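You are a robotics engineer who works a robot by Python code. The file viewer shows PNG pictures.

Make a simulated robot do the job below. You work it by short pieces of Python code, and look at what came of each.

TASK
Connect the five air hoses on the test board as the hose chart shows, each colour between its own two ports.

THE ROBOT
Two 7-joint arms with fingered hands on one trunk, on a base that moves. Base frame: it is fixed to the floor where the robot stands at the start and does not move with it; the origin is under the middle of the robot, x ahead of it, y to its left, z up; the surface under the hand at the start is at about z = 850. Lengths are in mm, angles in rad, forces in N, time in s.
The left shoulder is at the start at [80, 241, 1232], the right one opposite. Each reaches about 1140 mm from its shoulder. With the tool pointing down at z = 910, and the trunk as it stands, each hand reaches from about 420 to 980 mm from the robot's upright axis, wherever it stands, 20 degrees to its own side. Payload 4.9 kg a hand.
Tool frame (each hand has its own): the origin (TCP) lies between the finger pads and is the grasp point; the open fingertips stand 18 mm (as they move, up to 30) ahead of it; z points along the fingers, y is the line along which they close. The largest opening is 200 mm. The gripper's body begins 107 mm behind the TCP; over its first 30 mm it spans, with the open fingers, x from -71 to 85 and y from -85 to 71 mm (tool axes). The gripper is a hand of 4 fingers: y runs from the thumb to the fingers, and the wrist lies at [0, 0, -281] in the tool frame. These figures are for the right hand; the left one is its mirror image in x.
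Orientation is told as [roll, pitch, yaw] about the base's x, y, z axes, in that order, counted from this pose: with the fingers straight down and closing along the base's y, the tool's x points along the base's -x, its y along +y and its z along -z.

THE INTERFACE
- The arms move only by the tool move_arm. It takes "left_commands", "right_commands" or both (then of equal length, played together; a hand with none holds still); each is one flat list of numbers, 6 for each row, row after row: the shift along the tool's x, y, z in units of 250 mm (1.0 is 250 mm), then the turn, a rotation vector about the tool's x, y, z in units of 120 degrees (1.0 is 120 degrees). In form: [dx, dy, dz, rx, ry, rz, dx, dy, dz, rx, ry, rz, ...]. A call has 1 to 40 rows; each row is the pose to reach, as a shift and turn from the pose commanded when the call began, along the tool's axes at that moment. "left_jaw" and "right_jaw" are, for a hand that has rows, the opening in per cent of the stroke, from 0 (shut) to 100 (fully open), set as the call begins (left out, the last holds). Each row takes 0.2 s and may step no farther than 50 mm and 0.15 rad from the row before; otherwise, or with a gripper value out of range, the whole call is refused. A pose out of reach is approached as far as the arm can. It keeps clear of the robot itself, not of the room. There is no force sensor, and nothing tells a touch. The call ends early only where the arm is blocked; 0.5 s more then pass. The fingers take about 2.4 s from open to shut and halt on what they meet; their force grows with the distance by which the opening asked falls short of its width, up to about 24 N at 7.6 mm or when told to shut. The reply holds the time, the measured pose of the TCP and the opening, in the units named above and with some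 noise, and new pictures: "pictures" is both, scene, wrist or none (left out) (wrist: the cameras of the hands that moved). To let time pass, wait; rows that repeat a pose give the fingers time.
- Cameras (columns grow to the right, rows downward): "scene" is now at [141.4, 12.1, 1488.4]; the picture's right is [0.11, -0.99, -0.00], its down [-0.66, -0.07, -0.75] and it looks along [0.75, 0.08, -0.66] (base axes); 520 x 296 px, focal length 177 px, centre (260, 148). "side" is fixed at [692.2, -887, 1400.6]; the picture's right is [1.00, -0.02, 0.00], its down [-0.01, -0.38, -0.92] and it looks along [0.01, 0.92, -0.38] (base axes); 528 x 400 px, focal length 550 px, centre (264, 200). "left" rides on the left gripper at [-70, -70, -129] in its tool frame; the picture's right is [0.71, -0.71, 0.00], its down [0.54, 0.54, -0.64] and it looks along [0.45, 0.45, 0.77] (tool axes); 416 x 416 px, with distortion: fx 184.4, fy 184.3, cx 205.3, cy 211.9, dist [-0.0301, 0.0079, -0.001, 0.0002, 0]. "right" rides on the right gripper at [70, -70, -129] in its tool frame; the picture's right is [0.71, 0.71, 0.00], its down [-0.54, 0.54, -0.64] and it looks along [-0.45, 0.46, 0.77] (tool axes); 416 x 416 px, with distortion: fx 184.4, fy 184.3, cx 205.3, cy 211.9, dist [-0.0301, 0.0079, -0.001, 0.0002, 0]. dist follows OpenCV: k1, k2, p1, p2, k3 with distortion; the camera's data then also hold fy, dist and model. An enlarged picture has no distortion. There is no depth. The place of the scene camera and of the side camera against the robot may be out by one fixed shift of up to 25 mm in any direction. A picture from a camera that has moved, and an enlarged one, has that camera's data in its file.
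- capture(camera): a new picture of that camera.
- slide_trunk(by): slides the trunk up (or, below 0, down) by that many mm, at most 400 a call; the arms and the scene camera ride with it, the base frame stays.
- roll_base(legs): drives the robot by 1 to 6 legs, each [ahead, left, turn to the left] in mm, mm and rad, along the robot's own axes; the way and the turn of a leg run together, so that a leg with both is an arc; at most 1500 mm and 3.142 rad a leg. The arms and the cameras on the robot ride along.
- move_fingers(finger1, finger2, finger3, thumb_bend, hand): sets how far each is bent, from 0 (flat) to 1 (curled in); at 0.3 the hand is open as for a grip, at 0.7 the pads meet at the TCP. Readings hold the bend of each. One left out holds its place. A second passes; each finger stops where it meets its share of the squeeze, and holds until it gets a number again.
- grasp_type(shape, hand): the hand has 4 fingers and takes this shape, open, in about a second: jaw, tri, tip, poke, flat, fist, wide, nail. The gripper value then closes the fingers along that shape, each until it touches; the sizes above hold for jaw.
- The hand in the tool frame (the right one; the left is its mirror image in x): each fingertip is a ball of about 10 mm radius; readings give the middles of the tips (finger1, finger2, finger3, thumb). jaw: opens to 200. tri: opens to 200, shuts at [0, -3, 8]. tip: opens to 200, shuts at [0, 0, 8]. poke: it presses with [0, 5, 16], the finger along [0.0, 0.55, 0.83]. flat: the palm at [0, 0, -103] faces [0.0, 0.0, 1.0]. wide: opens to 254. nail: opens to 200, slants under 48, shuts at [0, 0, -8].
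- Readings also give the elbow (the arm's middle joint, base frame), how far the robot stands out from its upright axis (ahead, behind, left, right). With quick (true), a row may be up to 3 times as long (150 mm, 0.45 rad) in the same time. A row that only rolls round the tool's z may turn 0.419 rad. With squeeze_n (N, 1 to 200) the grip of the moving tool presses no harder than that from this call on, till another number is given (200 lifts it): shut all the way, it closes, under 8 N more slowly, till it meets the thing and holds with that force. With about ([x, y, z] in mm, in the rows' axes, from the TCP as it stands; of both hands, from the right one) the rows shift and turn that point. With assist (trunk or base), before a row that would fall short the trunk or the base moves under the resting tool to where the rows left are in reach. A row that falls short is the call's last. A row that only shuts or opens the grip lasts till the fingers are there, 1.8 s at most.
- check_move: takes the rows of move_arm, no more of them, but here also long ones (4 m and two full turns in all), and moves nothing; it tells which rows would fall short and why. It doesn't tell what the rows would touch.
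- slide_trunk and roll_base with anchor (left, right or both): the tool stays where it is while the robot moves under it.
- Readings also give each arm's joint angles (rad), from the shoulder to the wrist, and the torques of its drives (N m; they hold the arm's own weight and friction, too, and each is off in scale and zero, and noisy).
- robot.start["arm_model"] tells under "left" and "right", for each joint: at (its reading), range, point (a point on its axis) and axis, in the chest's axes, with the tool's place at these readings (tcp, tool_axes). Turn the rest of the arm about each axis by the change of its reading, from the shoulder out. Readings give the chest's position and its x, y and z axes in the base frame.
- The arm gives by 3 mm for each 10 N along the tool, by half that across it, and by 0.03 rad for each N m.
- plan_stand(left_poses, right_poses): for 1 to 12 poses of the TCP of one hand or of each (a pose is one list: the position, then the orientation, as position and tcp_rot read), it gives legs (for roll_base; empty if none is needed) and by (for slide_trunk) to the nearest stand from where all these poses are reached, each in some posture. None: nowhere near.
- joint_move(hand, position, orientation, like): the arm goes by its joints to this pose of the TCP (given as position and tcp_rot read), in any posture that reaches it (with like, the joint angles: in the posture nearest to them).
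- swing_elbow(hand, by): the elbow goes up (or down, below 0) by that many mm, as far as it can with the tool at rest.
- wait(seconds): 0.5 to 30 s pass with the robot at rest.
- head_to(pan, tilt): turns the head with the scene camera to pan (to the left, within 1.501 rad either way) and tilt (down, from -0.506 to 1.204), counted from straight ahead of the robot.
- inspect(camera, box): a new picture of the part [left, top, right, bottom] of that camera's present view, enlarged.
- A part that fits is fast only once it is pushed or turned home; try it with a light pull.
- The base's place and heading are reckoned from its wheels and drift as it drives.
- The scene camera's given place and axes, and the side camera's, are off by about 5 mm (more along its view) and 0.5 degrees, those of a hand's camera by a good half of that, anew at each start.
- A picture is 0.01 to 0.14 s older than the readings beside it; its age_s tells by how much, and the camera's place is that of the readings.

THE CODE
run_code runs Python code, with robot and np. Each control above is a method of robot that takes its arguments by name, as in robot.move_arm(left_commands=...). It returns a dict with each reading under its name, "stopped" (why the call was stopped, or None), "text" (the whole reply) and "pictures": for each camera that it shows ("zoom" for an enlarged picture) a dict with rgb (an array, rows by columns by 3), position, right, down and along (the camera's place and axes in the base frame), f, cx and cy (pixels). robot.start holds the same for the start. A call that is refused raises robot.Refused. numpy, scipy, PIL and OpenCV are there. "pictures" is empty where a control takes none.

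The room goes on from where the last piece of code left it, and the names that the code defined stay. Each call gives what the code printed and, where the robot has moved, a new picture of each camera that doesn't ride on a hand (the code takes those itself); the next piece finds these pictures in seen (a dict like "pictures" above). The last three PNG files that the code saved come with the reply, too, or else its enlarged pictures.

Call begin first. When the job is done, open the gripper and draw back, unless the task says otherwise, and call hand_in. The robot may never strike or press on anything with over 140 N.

Request:
begin()

```text
The code runs in /workdir/runs/start0.
clock: 0.0
left_position: [211.0, 591.0, 1226.7]
left_tcp_rot: [0.001, 0.003, 0.001]
left_gripper_width: 200.1
left_shape: jaw
left_bend: [0.3, 0.3, 0.3, 0.3]
left_fingertips: [[-109.4, -0.6, 8.5], [0.1, 110.2, 8.2], [109.6, -0.7, 7.7], [-0.2, -110.1, 8.2]]
left_joint angles: [0.04, 1.97, 1.04, 2.206, -2.206, -1.717, -0.833]
left_joint torques: [3.05, 22.82, -9.5, -7.15, 0.17, 0.22, 0.09]
left_elbow: [482.4, 293.9, 1425.7]
right_position: [607.5, -146.3, 1137.7]
right_tcp_rot: [-0.002, 0.002, -0.001]
right_gripper_width: 200.3
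right_shape: jaw
right_bend: [0.3, 0.3, 0.3, 0.3]
right_fingertips: [[108.8, 0.5, 7.9], [0.6, 108.8, 8.0], [-108.9, 0.0, 7.8], [0.2, -109.9, 7.5]]
right_joint angles: [0.668, 1.548, -1.11, 1.913, 1.709, -2.011, -0.302]
right_joint torques: [-3.18, 31.51, 16.69, 1.11, -0.09, 0.14, 0.17]
right_elbow: [453.0, -487.3, 1239.8]
trunk travel left (down, up): [-250.0, 590.0]
robot x, y, heading: [1.2, -1.4, -0.002]
stands out: [729.0, 300.0, 711.0, 575.0]
chest position: [5.3, 0.9, 1232.3]
chest axes: [[1.0, 0.0, -0.0043], [0.0, 1.0, -0.0004], [0.0043, 0.0004, 1.0]]
head pan, tilt: [0.11, 0.719]
at 0 s; pictures: scene, side
```

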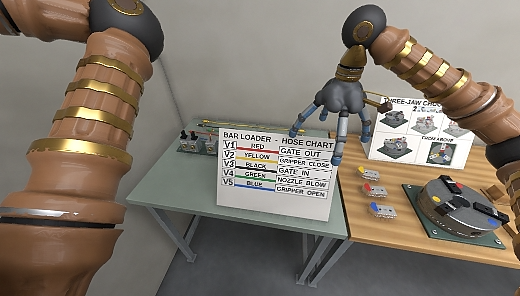

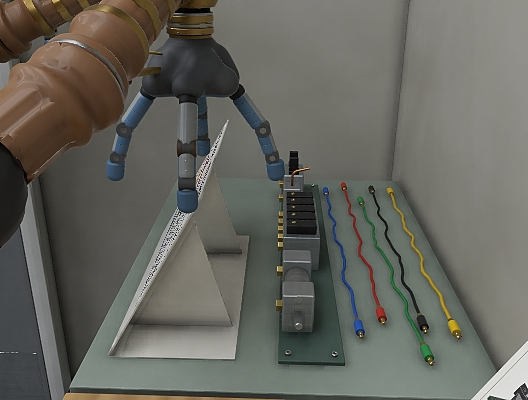

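```python
print(robot.start.keys())
r=robot.inspect(camera='scene',box=[200,110,350,230])
r=robot.inspect(camera='side',box=[250,130,480,380])
r=robot.inspect(camera='scene',box=[150,100,250,170])
print(robot.start['arm_model'])
```

```text
dict_keys(['stopped', 'text', 'clock', 'left_position', 'left_tcp_rot', 'left_gripper_width', 'left_shape', 'left_bend', 'left_fingertips', 'left_joint angles', 'left_joint torques', 'left_elbow', 'right_position', 'right_tcp_rot', 'right_gripper_width', 'right_shape', 'right_bend', 'right_fingertips', 'right_joint angles', 'right_joint torques', 'right_elbow', 'trunk travel left (down, up)', 'robot x, y, heading', 'stands out', 'chest position', 'chest axes', 'head pan, tilt', 'pictures', 'arm_model'])
{'left': {'at': [0.04049, 1.97065, 1.04091, 2.20592, -2.20679, -1.7174, -0.83305], 'range': [[-1.8675, 1.8675], [-1.15192, 2.16421], [-2.56563, 2.56563], [0.03491, 2.56563], [-2.86234, 2.86234], [-2.00713, 2.00713], [-3.00197, 3.00197]], 'point': [[74.3, 240.5, 110.9], [74.7, 240.5, 0.6], [198.0, 245.5, 53.3], [475.9, 292.5, 195.6], [403.9, 402.6, 238.8], [198.2, 589.4, 278.3], [198.7, 589.4, 208.3]], 'axis': [[-0.0043, -0.0004, 1.0], [0.0405, -0.9992, -0.0002], [-0.9187, -0.0372, -0.3932], [-0.3185, -0.519, 0.7932], [0.7331, -0.6654, -0.1409], [0.6726, 0.74, 0.0054], [-0.0075, -0.0004, 1.0]], 'slides': [False, False, False, False, False, False, False], 'tcp': [200.3, 589.5, -2.4], 'tool_axes': [[-1.0, 0.0, -0.0075], [0.0, 1.0, 0.0004], [0.0075, 0.0004, -1.0]]}, 'right': {'at': [0.66864, 1.54741, -1.11038, 1.91288, 1.7085, -2.01114, -0.30212], 'range': [[-1.8675, 1.8675], [-1.15192, 2.16421], [-2.56563, 2.56563], [0.03491, 2.56563], [-2.86234, 2.86234], [-2.00713, 2.00713], [-3.00197, 3.00197]], 'point': [[74.3, -241.4, 110.7], [74.7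, -241.4, 0.4], [180.0, -324.5, -2.3], [448.8, -489.7, 9.9], [522.3, -390.1, 71.8], [597.0, -147.6, 191.8], [597.5, -147.6, 121.8]], 'axis': [[0.0043, 0.0004, -1.0], [-0.62, -0.7846, -0.0029], [0.7845, -0.6198, -0.0202], [-0.2629, -0.3618, 0.8944], [0.266, 0.8639, 0.4277], [0.9547, -0.2974, 0.0068], [0.007, -0.0005, -1.0]], 'slides': [False, False, False, False, False, False, False], 'tcp': [599.0, -147.7, -88.9], 'tool_axes': [[-1.0, -0.0003, -0.007], [-0.0003, 1.0, -0.0005], [0.007, -0.0005, -1.0]]}}
at 0 s; pictures: 002_zoom.png, 003_zoom.png, 004_zoom.png
```

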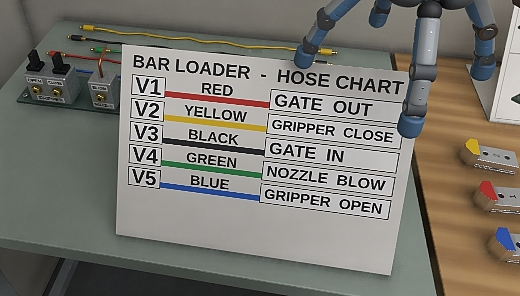

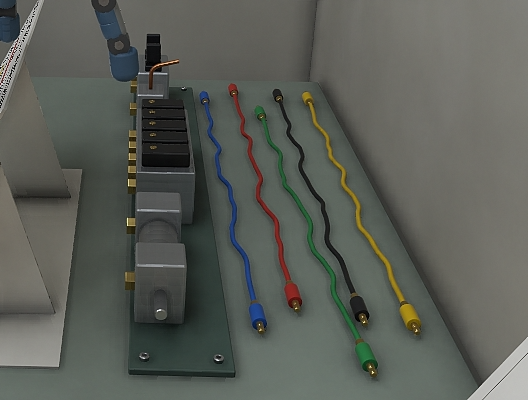

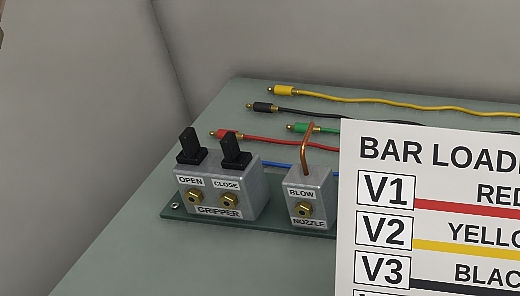

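```python
import numpy as np, cv2, time
from scipy.spatial.transform import Rotation as Rot
from PIL import Image
np.set_printoptions(precision=3,suppress=True,linewidth=150)
R0=np.diag([-1.,1,-1])
def rpy2R(r): return Rot.from_euler('xyz',r).as_matrix()@R0
def R2rpy(R): return Rot.from_matrix(R@R0.T).as_euler('xyz')
def ray(p,u,v):
    if 'dist' in p and p['dist'] is not None:
        K=np.array([[p['f'],0,p['cx']],[0,p.get('fy',p['f']),p['cy']],[0,0,1.]])
        x,y=cv2.undistortPoints(np.array([[[u,v]]],float),K,np.array(p['dist'],float))[0,0]
    else:
        x=(u-p['cx'])/p['f'];y=(v-p['cy'])/p['f']
    d=np.array(p['along'])+x*np.array(p['right'])+y*np.array(p['down'])
    return np.array(p['position'],float),d/np.linalg.norm(d)
def onz(p,u,v,z):
    o,d=ray(p,u,v);return o+d*(z-o[2])/d[2]
def onplane(p,u,v,pt,n):
    o,d=ray(p,u,v);n=np.array(n,float);return o+d*((np.array(pt)-o)@n)/(d@n)
def tri(obs):
    A=np.zeros((3,3));b=np.zeros(3);rs=[]
    for p,u,v in obs:
        o,d=ray(p,u,v);M=np.eye(3)-np.outer(d,d);A+=M;b+=M@o;rs.append((o,M))
    X=np.linalg.solve(A,b)
    return X,[round(float(np.linalg.norm(M@(X-o))),1) for o,M in rs]
def proj(p,X):
    X=np.atleast_2d(np.array(X,float))-np.array(p['position'])
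    c=np.stack([X@np.array(p['right']),X@np.array(p['down']),X@np.array(p['along'])],1)
    x=c[:,0]/c[:,2];y=c[:,1]/c[:,2]
    if 'dist' in p and p['dist'] is not None:
        k1,k2,p1,p2,k3=p['dist'];r2=x*x+y*y;s=1+k1*r2+k2*r2**2+k3*r2**3
        x,y=x*s+2*p1*x*y+p2*(r2+2*x*x),y*s+p1*(r2+2*y*y)+2*p2*x*y
    return np.stack([x*p['f']+p['cx'],y*p.get('fy',p['f'])+p['cy']],1)
S=robot.start['pictures']['side'];C=robot.start['pictures']['scene']
print({k:v for k,v in S.items() if k!='rgb'})
for n,u,v in [('chart base near front',110,357),('chart base near back',236,359),('chart far back',249,236),('board near front',279,365),('board near back',345,366),('table near front',70,393),('blue',360,330),('red',381,316),('green',427,355),('black',423,323),('yel',454,329),('blue2',325,190),('yel2',390,190),('table far back',393,180)]:
    print(n,onz(S,u,v,850))
print('chart top left',tri([(S,227,120),(C,219,127)]))
print('chart bottom right',tri([(S,110,357),(C,329,221)]))
for n,u,v in [('chart BL',216,205),('tableFL',126,201),('tableFR',349,235)]: print(n,onz(C,u,v,850))
r=robot.capture(camera='right');Image.fromarray(r['pictures']['right']['rgb']).resize((832,832),Image.LANCZOS).save('a.png')
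print({k:v for k,v in r['pictures']['right'].items() if k!='rgb'})
r=robot.capture(camera='left');Image.fromarray(r['pictures']['left']['rgb']).resize((832,832),Image.LANCZOS).save('b.png')
```

```text
{'position': array([ 692.2, -887. , 1400.6]), 'right': array([ 1.   , -0.016,  0.   ]), 'down': array([-0.006, -0.38 , -0.925]), 'along': array([ 0.015,  0.925, -0.38 ]), 'f': 549.5, 'cx': 264.0, 'cy': 200.0, 'age_s': 0.064}
chart base near front [ 464.026 -185.839  850.   ]
chart base near back [ 660.06  -193.796  850.   ]
chart far back [676.218 237.612 850.   ]
board near front [ 725.979 -208.965  850.   ]
board near back [ 826.134 -212.887  850.   ]
table near front [ 426.482 -264.635  850.   ]
blue [ 865.138 -122.205  850.   ]
red [908.931 -82.207 850.   ]
green [ 958.257 -188.945  850.   ]
black [ 976.168 -104.049  850.   ]
yel [1023.302 -121.951  850.   ]
blue2 [883.139 522.095 850.   ]
yel2 [1062.361  519.209  850.   ]
table far back [1089.19   598.364  850.   ]
chart top left (array([ 636.394,  211.328, 1129.012]), [3.7, 3.7])
chart bottom right (array([ 471.345, -203.919,  865.149]), [1.5, 1.5])
chart BL [498.944 228.598 850.   ]
tableFL [476.366 598.546 850.   ]
tableFR [ 436.659 -269.088  850.   ]
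{'position': array([ 539.7, -216.5, 1266.8]), 'right': array([-0.707,  0.707, -0.   ]), 'down': array([0.543, 0.543, 0.641]), 'along': array([ 0.453,  0.453, -0.768]), 'f': 184.4, 'cx': 205.3, 'cy': 211.9, 'fy': 184.3, 'dist': array([-0.03 ,  0.008, -0.001,  0.   ,  0.   ]), 'model': 'radial', 'age_s': 0.028}
at 0 s; pictures: a.png, b.png
```

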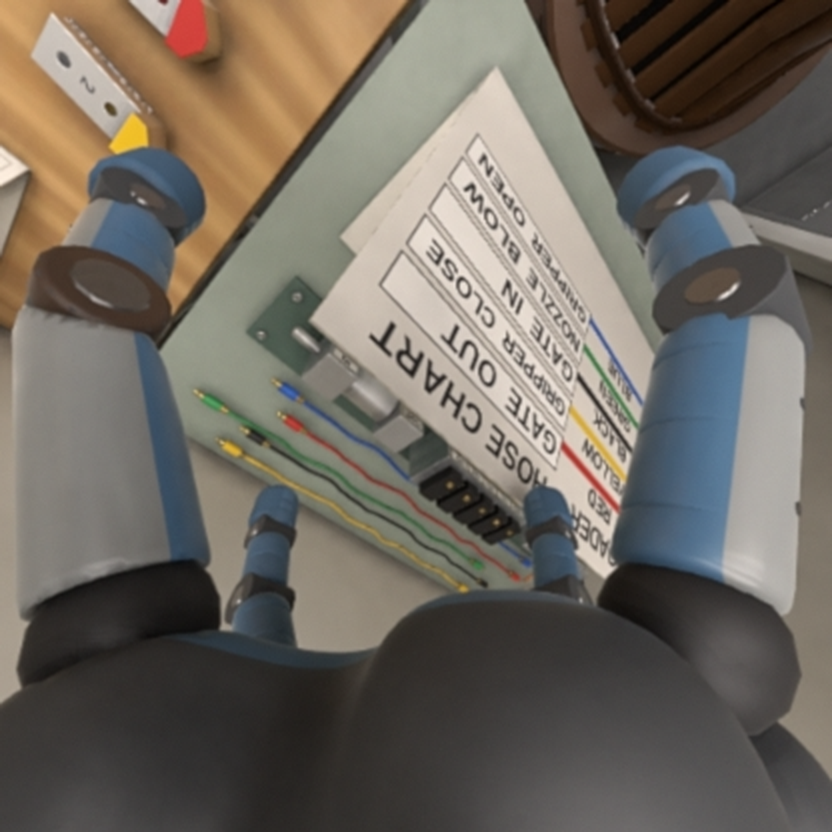

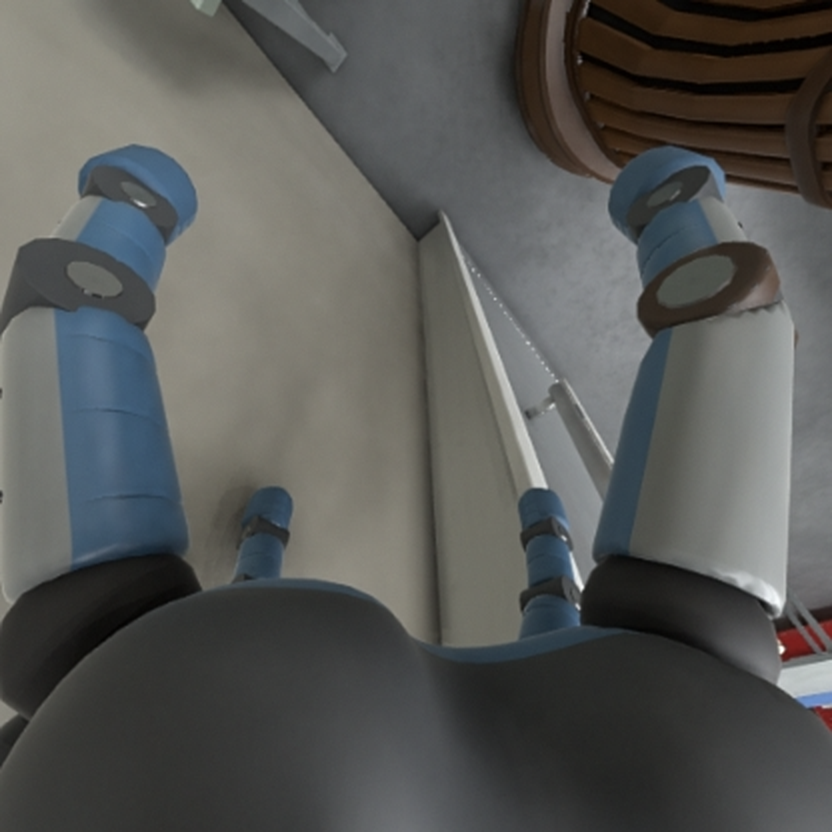

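```python
last=dict(robot.start)
cmd={h:[np.array(last[h+'_position'],float),rpy2R(last[h+'_tcp_rot'])] for h in ('left','right')}
def upd(r):
    global last
    if 'right_position' in r: last=r
    if r.get('stopped'): print('STOPPED:',r['stopped'])
    return r
def meas(h,r=None):
    r=r or last
    return np.array(r[h+'_position'],float),rpy2R(r[h+'_tcp_rot'])
def sync(h=None):
    for k in ([h] if h else ['left','right']): cmd[k]=list(meas(k))
def mkrows(h,wps,step=40,astep=0.12):
    p0,Rc=cmd[h];rows=[];pp,Rp=p0,Rc
    for p,R in wps:
        p=pp if p is None else np.array(p,float);R=Rp if R is None else R
        rv=Rot.from_matrix(Rp.T@R).as_rotvec()
        n=max(1,int(np.ceil(max(np.linalg.norm(p-pp)/step,np.linalg.norm(rv)/astep)-1e-9)))
        for i in range(1,n+1):
            pi=pp+(p-pp)*i/n;Ri=Rp@Rot.from_rotvec(rv*i/n).as_matrix()
            rows.append((pi,Ri))
        pp,Rp=p,R
    return rows
def enc(h,rows):
    p0,Rc=cmd[h];out=[]
    for pi,Ri in rows:
        out+=list(Rc.T@(pi-p0)/250)+list(Rot.from_matrix(Rc.T@Ri).as_rotvec()/np.radians(120))
    return [float(x) for x in out]
def path(h,wps,step=40,astep=0.12,jaw=None,pics=None,quiet=False,**kw):
    rows=mkrows(h,wps,step,astep)
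    while rows:
        ch,rows=rows[:40],rows[40:]
        a={h+'_commands':enc(h,ch)};a.update(kw)
        if jaw is not None:a[h+'_jaw']=float(jaw)
        if pics and not rows:a['pictures']=pics
        r=upd(robot.move_arm(**a))
        cmd[h]=[ch[-1][0].copy(),ch[-1][1].copy()]
        p,R=meas(h)
        e=p-cmd[h][0];ea=np.linalg.norm(Rot.from_matrix(R.T@cmd[h][1]).as_rotvec())
        if r.get('stopped') or np.linalg.norm(e)>15:
            print('short',e,ea,r['text'][:600]);sync(h);break
    if not quiet: print(h,'at',p,'rpy',R2rpy(R),'err',e,round(ea,3),'w',r[h+'_gripper_width'],'t',r['clock'])
    return r
def go(h,p=None,R=None,**kw): return path(h,[(p,R)],**kw)
def chk(h,wps):
    rows=mkrows(h,wps,400,1.0)
    r=robot.check_move(**{h+'_commands':enc(h,rows)});print(r['text']);return r
def cap(c,name=None,s=2):
    p=robot.capture(camera=c)['pictures'][c]
    if name: Image.fromarray(p['rgb']).resize((p['rgb'].shape[1]*s,p['rgb'].shape[0]*s),Image.LANCZOS).save(name)
    return p
def zoom(c,box,name=None,s=1):
    p=robot.inspect(camera=c,box=[int(b) for b in box])['pictures']['zoom']
    if name: Image.fromarray(p['rgb']).resize((p['rgb'].shape[1]*s,p['rgb'].shape[0]*s),Image.LANCZOS).save(name)
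    return p
r=upd(robot.slide_trunk(by=300));sync()
print(r['text'])
r=upd(robot.head_to(pan=0.2,tilt=0.9))
print({k:v for k,v in r['pictures']['scene'].items() if k!='rgb'})
```

```text
clock: 4.2
left_position: [210.2, 590.5, 1526.5]
left_tcp_rot: [0.001, 0.003, 0.001]
left_gripper_width: 200.2
left_shape: jaw
left_bend: [0.3, 0.3, 0.3, 0.3]
left_fingertips: [[-109.4, -0.6, 8.5], [0.1, 110.2, 8.2], [109.6, -0.7, 7.7], [-0.2, -110.1, 8.2]]
left_joint angles: [0.042, 1.972, 1.042, 2.208, -2.208, -1.714, -0.836]
left_joint torques: [2.44, 23.54, -9.81, -7.46, 0.1, 0.08, 0.08]
left_elbow: [482.2, 295.2, 1726.9]
right_position: [609.2, -147.3, 1437.5]
right_tcp_rot: [-0.002, 0.004, -0.001]
right_gripper_width: 200.3
right_shape: jaw
right_bend: [0.3, 0.3, 0.3, 0.3]
right_fingertips: [[108.8, 0.5, 7.9], [0.6, 108.8, 8.0], [-108.9, 0.0, 7.8], [0.2, -109.9, 7.5]]
right_joint angles: [0.668, 1.548, -1.112, 1.915, 1.71, -2.011, -0.298]
right_joint torques: [-3.95, 31.64, 15.8, 0.65, -0.04, 0.11, 0.36]
right_elbow: [453.4, -489.3, 1539.6]
trunk travel left (down, up): [-550.0, 290.0]
robot x, y, heading: [1.2, -1.4, -0.002]
stands out: [729.0, 300.0, 711.0, 575.0]
chest position: [5.8, 0.1, 1531.6]
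chest axes: [[1.0, 0.0, -0.0043], [0.0, 1.0, -0.0004], [0.0043, 0.0004, 1.0]]
head pan, tilt: [0.11, 0.719]
{'position': array([ 129. ,   19.1, 1770.1]), 'right': array([ 0.198, -0.98 , -0.001]), 'down': array([-0.77 , -0.155, -0.618]), 'along': array([ 0.606,  0.123, -0.786]), 'f': 176.7, 'cx': 260.0, 'cy': 148.0, 'age_s': 0.041}
at 5 s; pictures: scene, side
```

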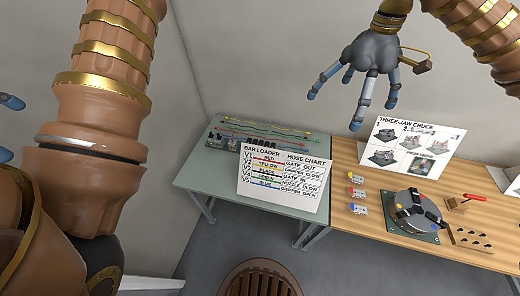

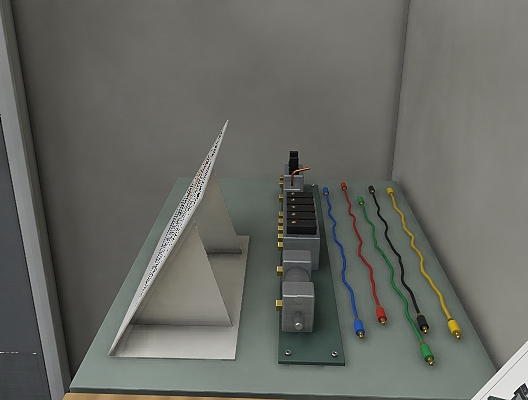

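```python
r=upd(robot.grasp_type(shape='tip',hand='right'));print(r['right_fingertips'],r['right_bend'])
r=go('right',[660,60,1290],rpy2R([0,0,0]),jaw=20)
r=upd(robot.wait(seconds=1.5));print(r['right_fingertips'],r['right_bend'],r['right_gripper_width'])
P1=cap('right','a.png')
r=upd(robot.head_to(pan=1.3,tilt=0.9));H1=r['pictures']['scene'];Image.fromarray(H1['rgb']).resize((1040,592)).save('b.png')
r=upd(robot.head_to(pan=0.2,tilt=0.9))
```

```text
[[144.2, 0.0, -12.1], [0.6, 108.8, 8.0], [-144.2, -0.1, -12.7], [0.2, -109.9, 7.5]] [0.0, 0.3, 0.0, 0.3]
right at [ 658.    62.  1288.9] rpy [ 0.001 -0.004  0.003] err [-2.   2.  -1.1] 0.005 w 45.4 t 8.8
[[146.6, -0.2, -13.5], [-0.1, 30.2, 8.0], [-146.1, -0.6, -15.1], [0.6, -30.3, 8.7]] [0.0, 0.62, 0.0, 0.62] 40.0
at 14 s; pictures: scene, side, a.png, b.png
```

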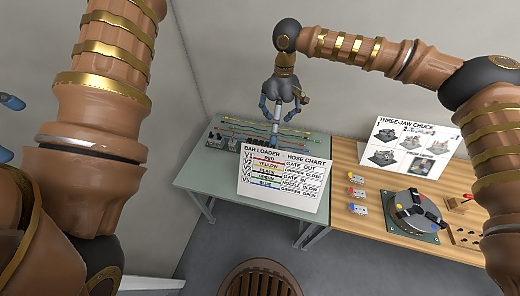

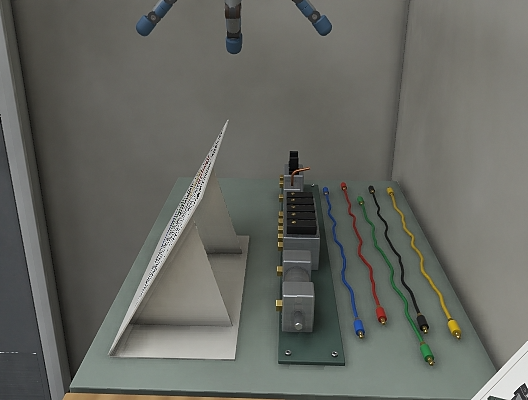

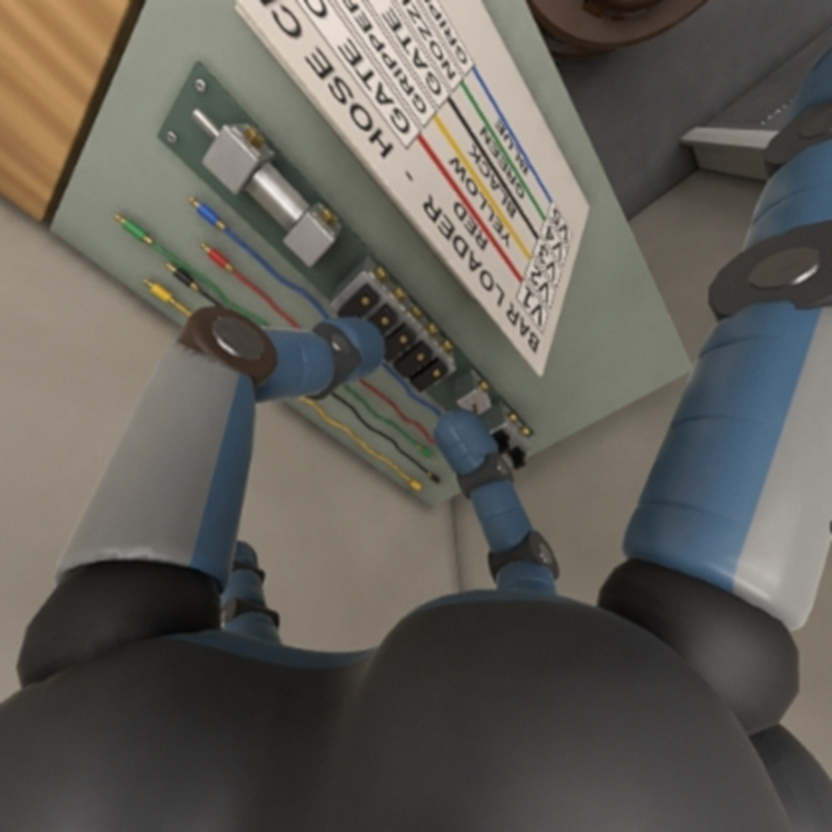

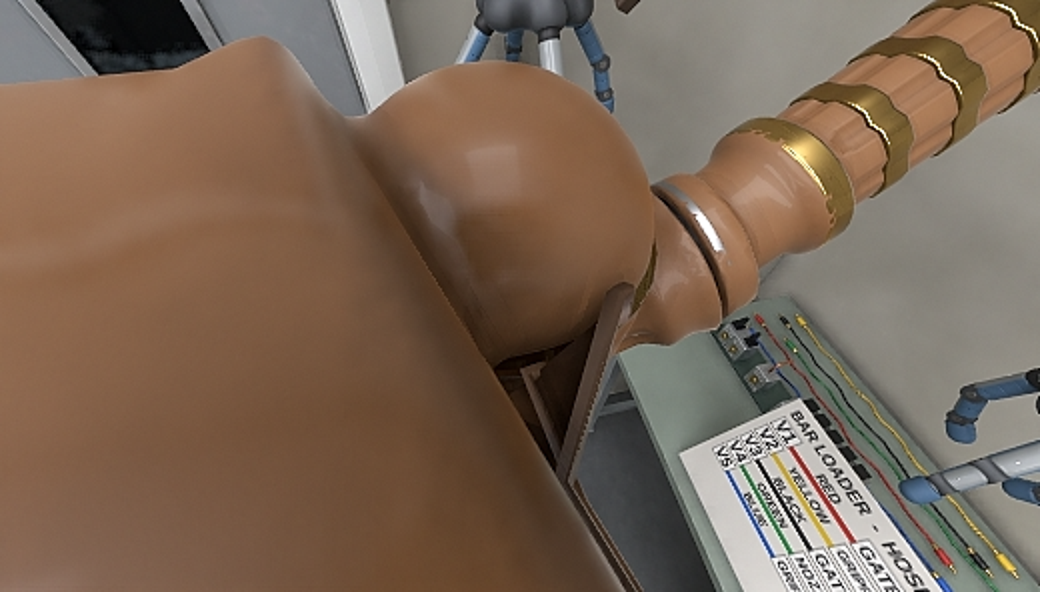

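```python
Z1=zoom('right',[75,25,185,135],'a.png',2)
Z2=zoom('right',[160,115,280,235],'b.png',2)
Z3=zoom('side',[265,230,345,330],'c.png',2)
print({k:v for k,v in Z1.items() if k!='rgb'},Z1['rgb'].shape,Z3['rgb'].shape)
```

```text
{'position': array([ 589.6,   -8.7, 1419.6]), 'right': array([-0.707,  0.707,  0.001]), 'down': array([0.539, 0.539, 0.647]), 'along': array([ 0.457,  0.458, -0.762]), 'f': 670.5, 'cx': 488.3, 'cy': 696.9, 'age_s': 0.034} (416, 416, 3) (400, 528, 3)
at 14 s; pictures: a.png, b.png, c.png
```

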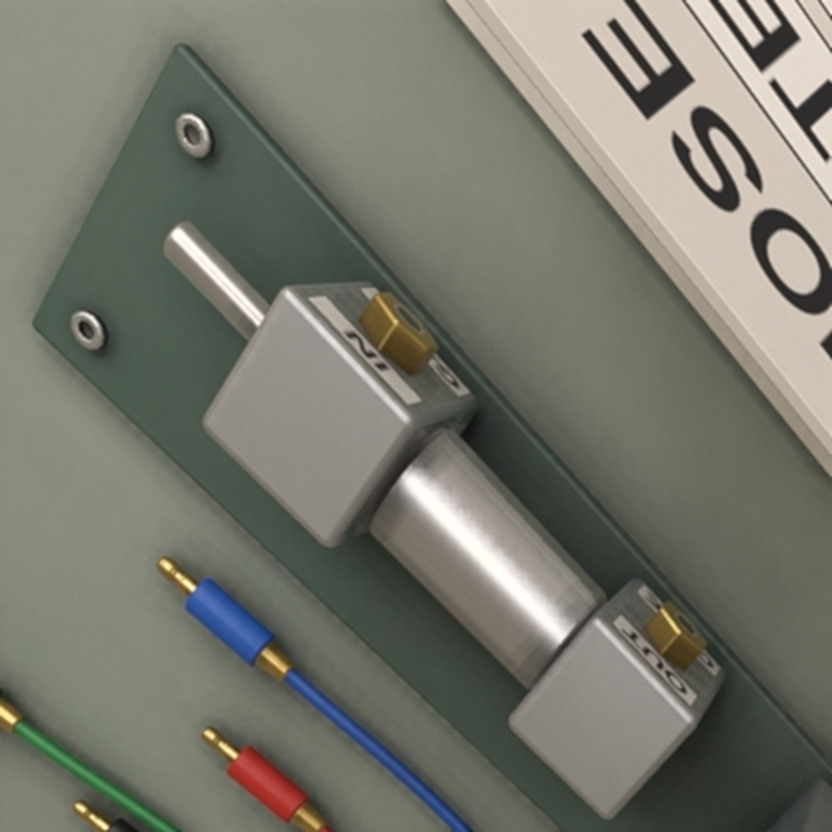

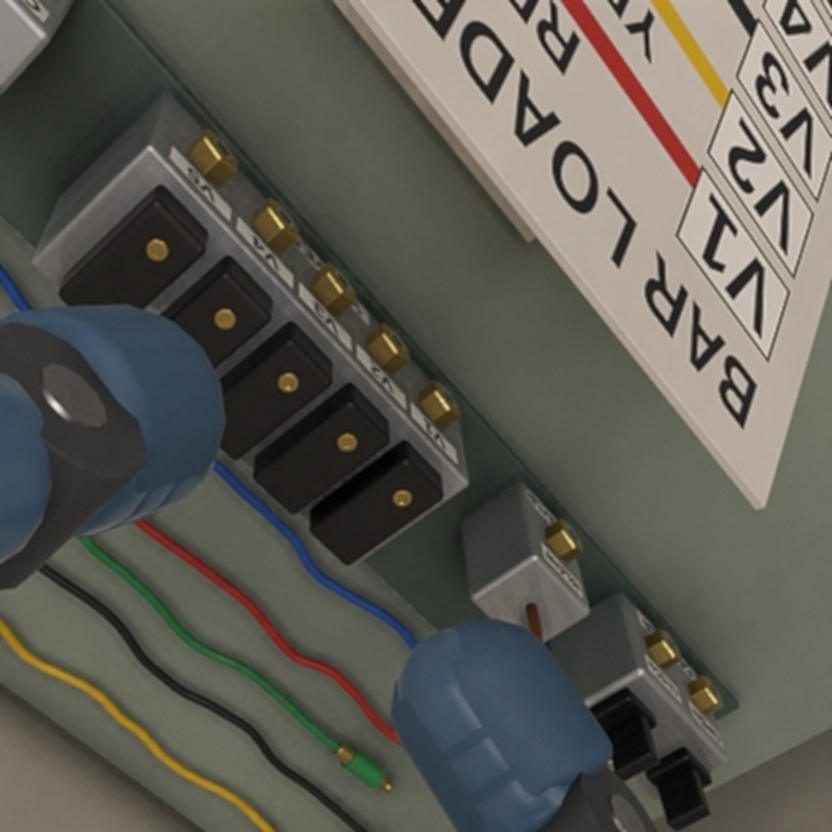

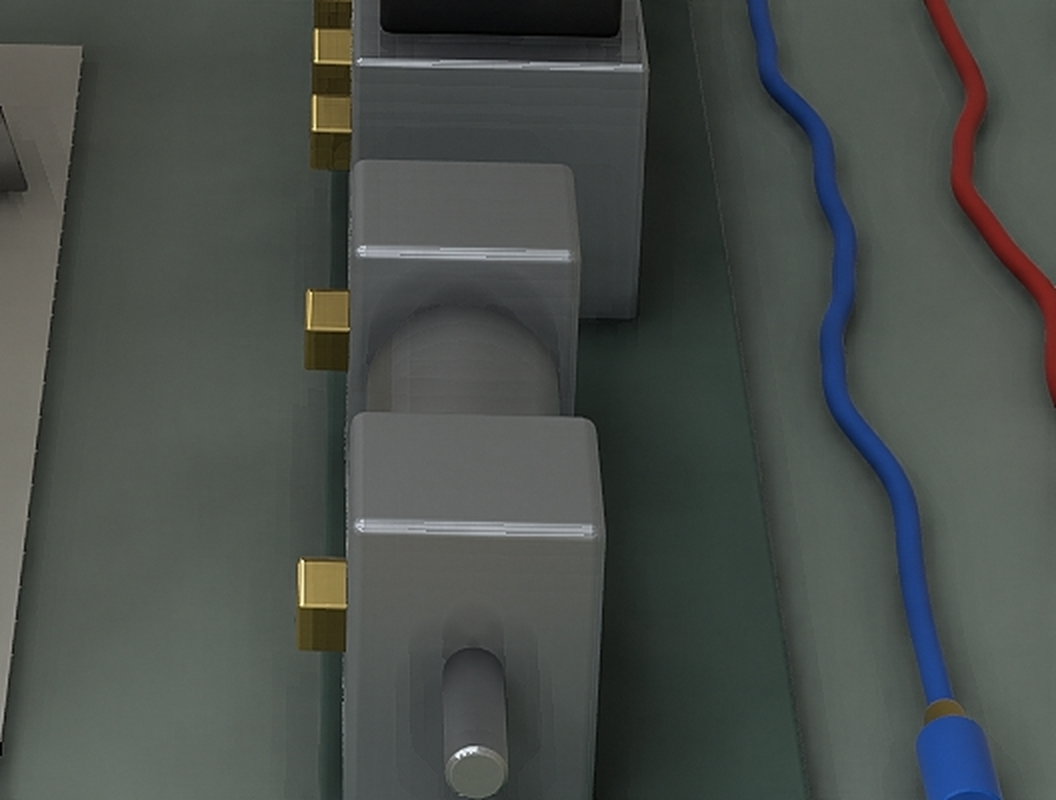

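```python
for n,a,b in [('IN',(Z1,400/2,333/2),(Z3,322/2,603/2)),('OUT',(Z1,676/2,635/2),(Z3,327/2,328/2)),('V5',(Z2,212/2,158/2),(Z3,330/2,130/2)),('rodtip',(Z1,178/2,238/2),(Z3,475/2,772/2)),('INtopcorner',(Z1,285/2,287/2),(Z3,355/2,525/2))]:
    print(n,tri([a,b]))
for n,u,v in [('V5',212,158),('V4',275,225),('V3',333,288),('V2',387,348),('V1',438,403),('BLOW',563,541),('CLOSE',661,648),('OPEN',705,694)]:
    print(n,onz(Z2,u/2,v/2,895))
for n,u,v in [('tip',161,561),('bodyfront',197,592),('bodyback',263,651),('collar',287,671),('side1',213,581),('side2',187,607)]:
    print(n,onz(Z1,u/2,v/2,858))
print('chart top R',tri([(P1,238/2,8/2),(S,199,200)]), 'top L',tri([(Z2,760/2,507/2),(S,227,120)]))
print('chart base back L',onz(Z2,530/2,240/2,852))
for n,u,v in [('table FL',690,373),('table BL',432,505),('table BR',48,225),('table R',140,0),('table F',527,10),('chart BL',588,208)]:
    print(n,onz(P1,u/2,v/2,850))
```

```text
IN (array([ 728.098, -120.061,  897.917]), [1.5, 1.5])
OUT (array([733.932, -11.058, 900.037]), [1.4, 1.4])
V5 (array([739.21 ,  83.377, 902.199]), [0.8, 0.8])
rodtip (array([ 755.021, -177.847,  897.039]), [1.8, 1.8])
INtopcorner (array([ 733.417, -141.35 ,  929.867]), [1.5, 1.5])
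V5 [740.414  84.527 895.   ]
V4 [742.116 121.483 895.   ]
V3 [744.205 158.266 895.   ]
V2 [746.721 195.283 895.   ]
V1 [748.69  231.922 895.   ]
BLOW [755.265 333.755 895.   ]
CLOSE [760.779 425.903 895.   ]
OPEN [762.668 470.378 895.   ]
tip [ 855.915 -156.599  858.   ]
bodyfront [ 856.202 -143.169  858.   ]
bodyback [ 857.434 -117.283  858.   ]
collar [ 857.433 -107.773  858.   ]
side1 [ 848.725 -140.598  858.   ]
side2 [ 863.448 -143.65   858.   ]
chart top R (array([ 617.279, -120.933, 1087.607]), [10.5, 10.5]) top L (array([ 635.831,  211.791, 1126.007]), [1.4, 1.4])
chart base back L [677.364 219.208 852.   ]
table FL [481.635 610.594 850.   ]
table BL [1081.769  559.364  850.   ]
table BR [1033.512 -289.938  850.   ]
table R [ 721.949 -274.057  850.   ]
table F [441.641  16.672 850.   ]
chart BL [486.562 231.419 850.   ]
at 14 s; pictures: none, as the robot has not moved
```

```python
r=upd(robot.head_to(pan=-0.8,tilt=0.8));H2=r['pictures']['scene'];Image.fromarray(H2['rgb']).resize((1560,888),Image.LANCZOS).save('a.png')
Z4=zoom('side',[95,110,265,370],'b.png',2)
r=upd(robot.head_to(pan=0.0,tilt=0.9))
for n,u,v in [('g1',232,326),('g2',241,251)]: print(n,onz(S,u,v,853))
```

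```text
g1 [ 650.846 -111.699  853.   ]
g2 [659.866 158.972 853.   ]
at 17 s; pictures: scene, side, a.png, b.png
```

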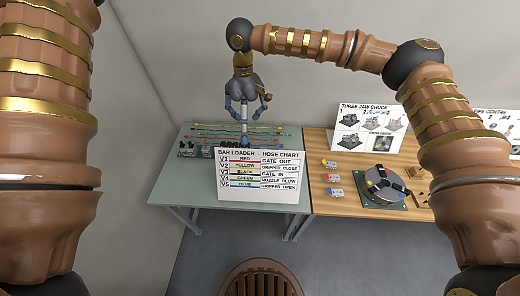

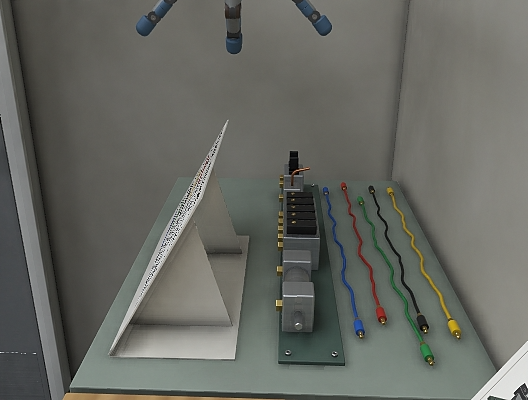

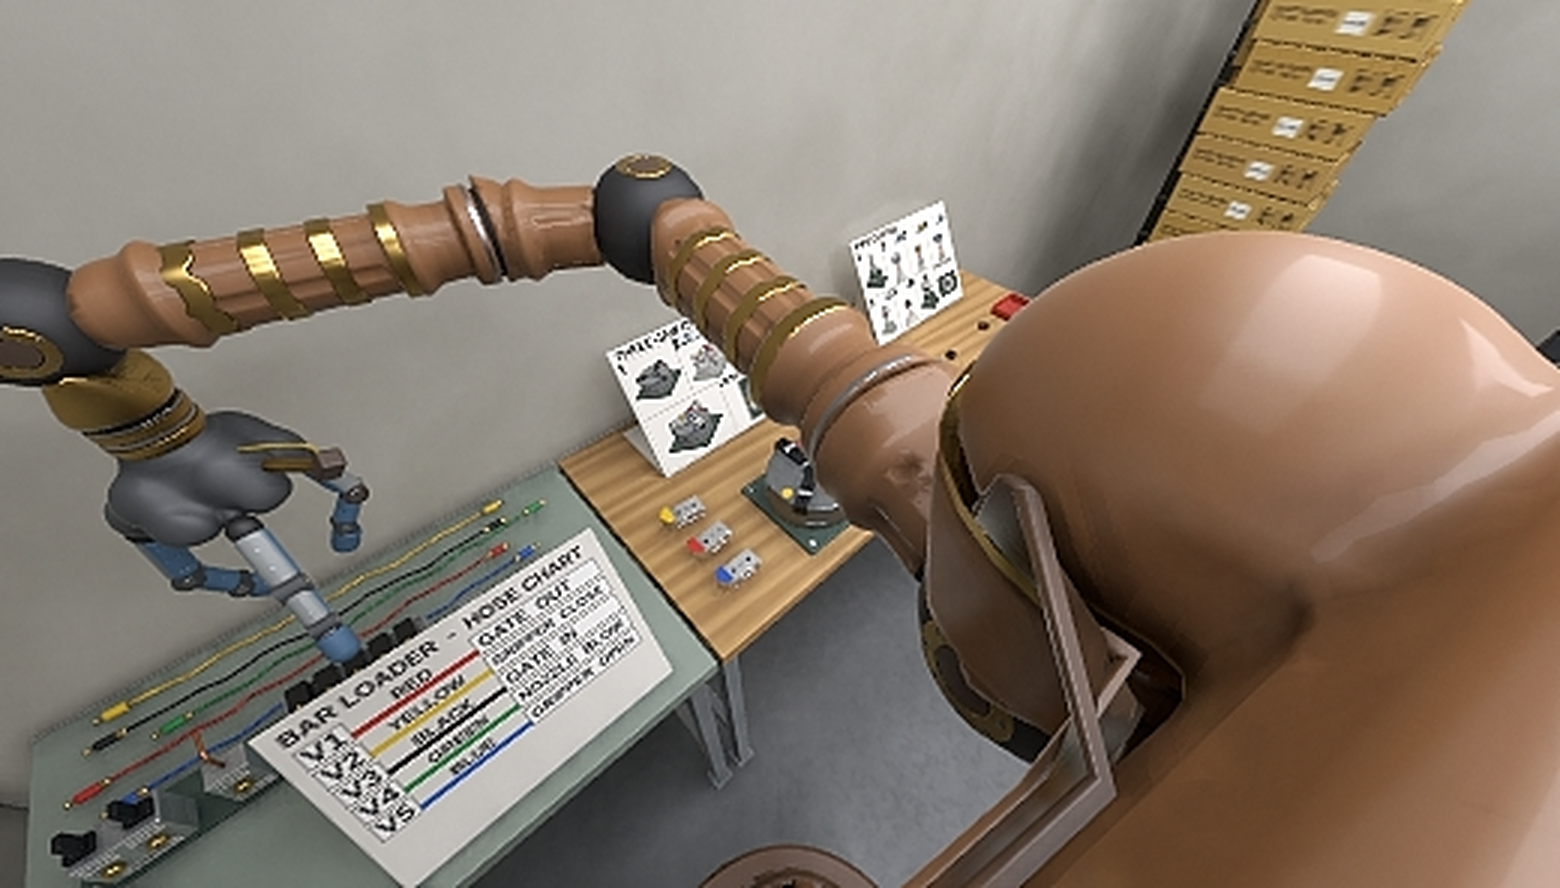

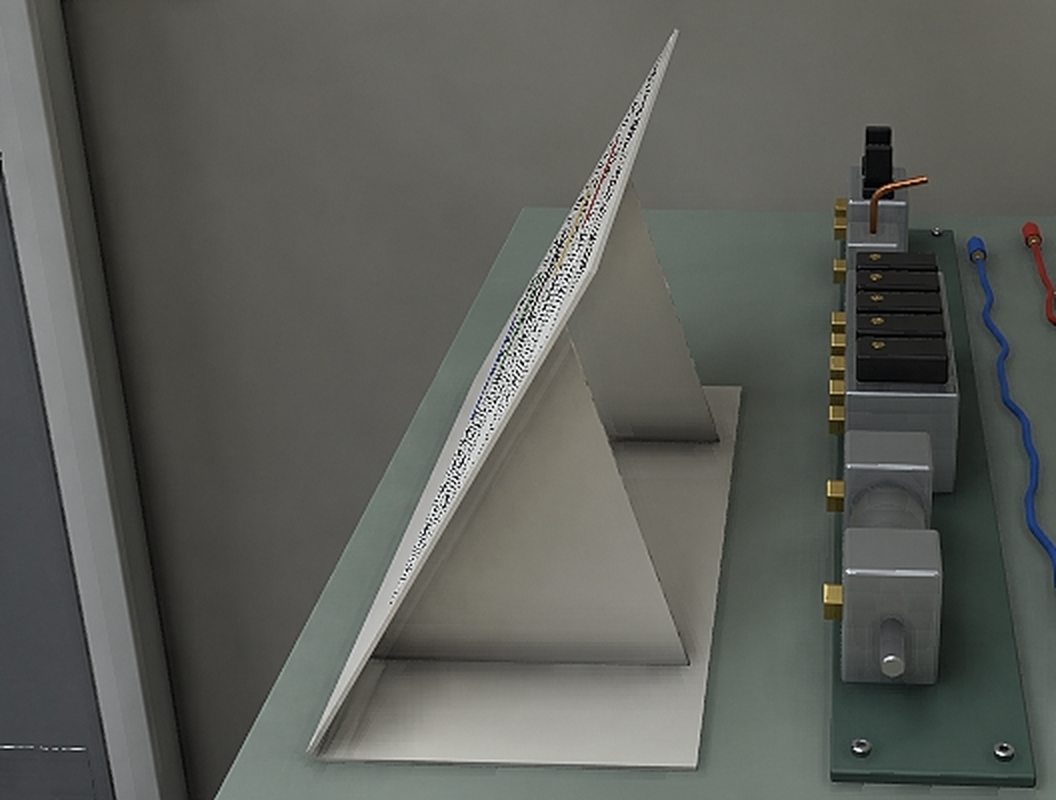

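```python
for n,u,v,z in [('near top',597,270,1127),('near foot',310,752,852),('near back',697,767,852),('far back',741,388,852),('g1 foot',689,663,854),('g2 foot',718,440,854)]:
    print(n,onz(Z4,u/2,v/2,z))
print('g1 top',onplane(Z4,568/2,328/2,[650,-112,0],[0.058,1,0]),'g2 top',onplane(Z4,633/2,185/2,[660,159,0],[0.058,1,0]))
r=go('right',[600,-150,1330],rpy2R([0,0,0]))
ims=[]
def snap():
    p=zoom('side',[100,-0,330,170]);ims.append(p['rgb'])
r=go('right',[650,-380,1230],rpy2R([0,0,0]))
for sh in ['tri','nail','poke','flat','fist']:
    r=upd(robot.grasp_type(shape=sh,hand='right'));print(sh,r['right_fingertips'],r['right_bend'],r['right_gripper_width'])
    ims.append(cap('side')['rgb'][:260,80:380])
    if sh in('tri','nail'):
        for j in (15,0):
            r=go('right',jaw=j,quiet=True);r=upd(robot.wait(seconds=1));print(sh,j,r['right_fingertips'],r['right_bend'],r['right_gripper_width'])
        ims.append(cap('side')['rgb'][:260,80:380])
ims.append(ims[-1]*0)
Image.fromarray(np.vstack([np.hstack(ims[:4]),np.hstack(ims[4:8])])).save('a.png')
```

```text
near top [ 621.627 -212.268 1127.   ]
near foot [ 462.018 -181.979  852.   ]
near back [ 658.571 -196.876  852.   ]
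far back [676.835 233.136 852.   ]
g1 foot [ 651.444 -111.555  854.   ]
g2 foot [661.761 148.054 854.   ]
g1 top [ 594.914 -108.805 1053.674] g2 top [ 608.581  161.982 1035.182]
right at [ 599.7 -150.9 1330. ] rpy [ 0.003 -0.004  0.001] err [-0.3 -0.9  0. ] 0.005 w 40.0 t 19.4
right at [ 648.3 -379.  1231.6] rpy [ 0.003 -0.004  0.003] err [-1.7  1.   1.6] 0.006 w 39.8 t 21.9
tri [[110.3, -0.3, 7.9], [0.0, 108.1, 9.4], [-111.1, -0.5, 8.6], [-0.3, -107.5, 8.2]] [0.3, 0.31, 0.29, 0.32] 189.6
tri 15 [[25.3, 0.5, 8.4], [-0.4, 23.7, 8.4], [-23.4, 0.1, 7.4], [0.0, -24.4, 8.1]] [0.64, 0.64, 0.64, 0.64] 30.7
tri 0 [[8.4, 0.0, 8.6], [-0.4, 9.5, 8.7], [-8.0, -0.4, 9.3], [0.2, -10.2, 8.2]] [0.7, 0.69, 0.7, 0.7] 0.1
nail [[135.8, -0.1, -4.2], [-0.1, 101.5, 10.6], [-134.0, 0.1, -3.2], [-0.3, -104.0, 11.1]] [0.11, 0.33, 0.11, 0.33] 187.0
nail 15 [[146.0, -0.6, -13.0], [0.9, 25.4, -7.9], [-140.2, 0.4, -8.6], [0.3, -24.6, -7.9]] [0.0, 0.7, 0.0, 0.59] 29.6
nail 0 [[118.5, 0.4, 5.2], [0.1, 7.0, -9.2], [-120.1, -0.3, 4.1], [-0.5, -6.4, -9.5]] [0.24, 0.76, 0.23, 0.89] 0.1
poke [[32.4, 0.3, -34.9], [0.3, 32.0, -36.4], [-31.9, 0.4, -33.6], [0.4, 3.2, 6.3]] [0.75, 0.75, 0.75, 0.85] 0.1
flat [[31.3, 5.0, 17.9], [-0.8, 34.0, 19.6], [-31.2, 3.4, 18.8], [0.4, 26.9, -9.8]] [0.58, 0.57, 0.58, 0.72] 195.6
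fist [[-18.0, 7.9, -50.0], [1.9, -6.5, -16.7], [19.2, -8.4, -38.6], [0.3, 17.3, -66.6]] [0.96, 0.81, 0.92, 1.0] 0.0
at 42 s; pictures: scene, side, a.png
```

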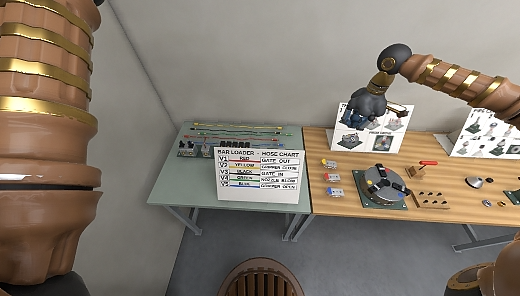

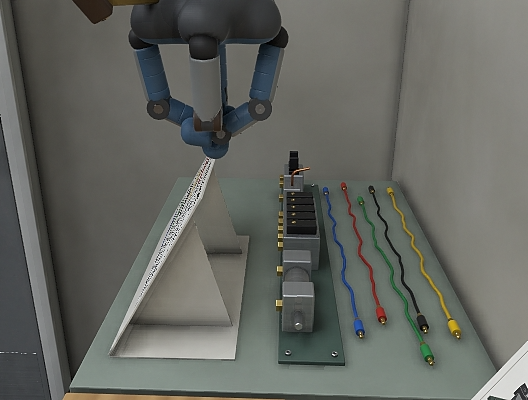

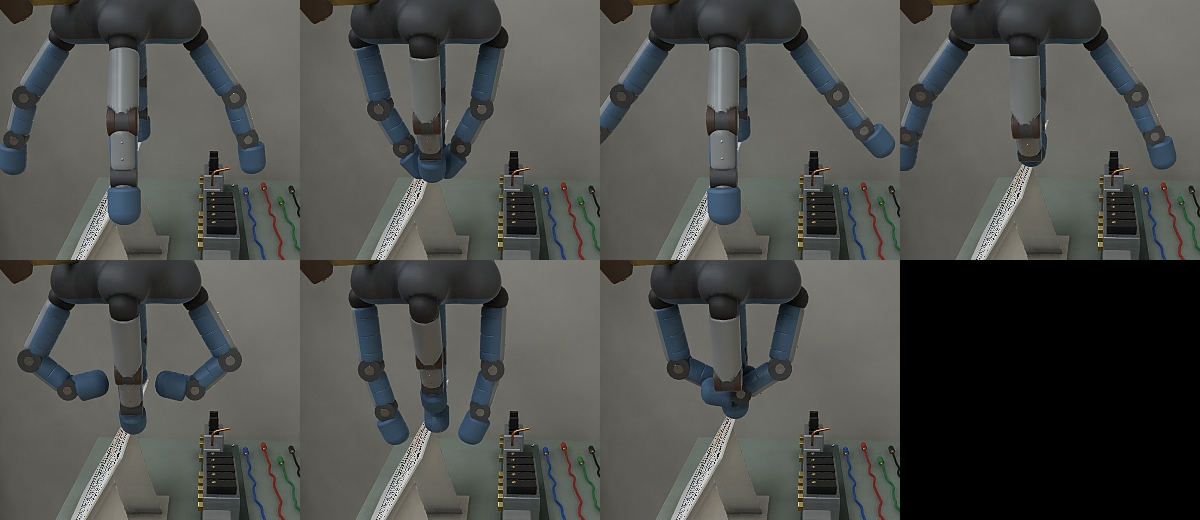

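```python
r=upd(robot.grasp_type(shape='jaw',hand='right'))
def fing(h,**k):
    r=upd(robot.move_fingers(hand=h,**k));print(k,r[h+'_fingertips'],r[h+'_bend'],r[h+'_gripper_width']);return r
ims=[]
fing('right',finger2=0.55,thumb_bend=0.55)
for b in (0.7,0.8,0.9,1.0):
    fing('right',finger1=b,finger3=b);r=upd(robot.wait(seconds=0.5));print(r['right_fingertips'])
    ims.append(cap('side')['rgb'][:260,80:380])
fing('right',finger2=0.67,thumb_bend=0.67)
ims.append(cap('side')['rgb'][:260,80:380])
Image.fromarray(np.hstack(ims)).save('a.png')
p=cap('right','b.png')
```

```text
{'finger2': 0.55, 'thumb_bend': 0.55} [[109.8, 0.5, 9.1], [-0.1, 60.8, 14.5], [-110.6, -0.2, 8.1], [1.0, -58.5, 13.0]] [0.3, 0.48, 0.3, 0.38] 109.6
{'finger1': 0.7, 'finger3': 0.7} [[70.4, -0.6, 16.5], [-0.1, 47.5, 8.3], [-72.6, 0.1, 16.1], [0.6, -46.7, 8.1]] [0.45, 0.55, 0.44, 0.55] 69.4
[[55.0, 0.3, 17.5], [-0.1, 47.5, 8.3], [-57.8, -0.6, 17.6], [0.6, -46.7, 8.1]]
{'finger1': 0.8, 'finger3': 0.8} [[8.1, 0.4, 0.4], [-0.1, 47.5, 8.3], [-9.5, -0.6, 1.3], [0.6, -46.7, 8.1]] [0.73, 0.55, 0.72, 0.55] 32.8
[[5.7, -0.6, -0.3], [-0.1, 47.5, 8.3], [-7.5, 0.3, 0.9], [0.6, -46.7, 8.1]]
{'finger1': 0.9, 'finger3': 0.9} [[5.7, -0.6, -0.3], [-0.1, 47.5, 8.3], [-7.5, 0.3, 0.9], [0.6, -46.7, 8.1]] [0.73, 0.55, 0.72, 0.55] 32.5
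[[5.7, -0.6, -0.3], [-0.1, 47.5, 8.3], [-7.5, 0.3, 0.9], [0.6, -46.7, 8.1]]
{'finger1': 1.0, 'finger3': 1.0} [[5.0, 0.3, -1.0], [-0.1, 47.5, 8.3], [-8.5, -0.2, 0.9], [0.6, -46.7, 8.1]] [0.74, 0.55, 0.72, 0.55] 32.5
[[5.0, 0.3, -1.0], [-0.1, 47.5, 8.3], [-8.5, -0.2, 0.9], [0.6, -46.7, 8.1]]
{'finger2': 0.67, 'thumb_bend': 0.67} [[5.0, 0.3, -1.0], [0.4, 30.2, 10.4], [-8.5, -0.2, 0.9], [0.0, -17.2, 8.6]] [0.74, 0.61, 0.72, 0.67] 5.6
at 52 s; pictures: scene, side, a.png, b.png
```

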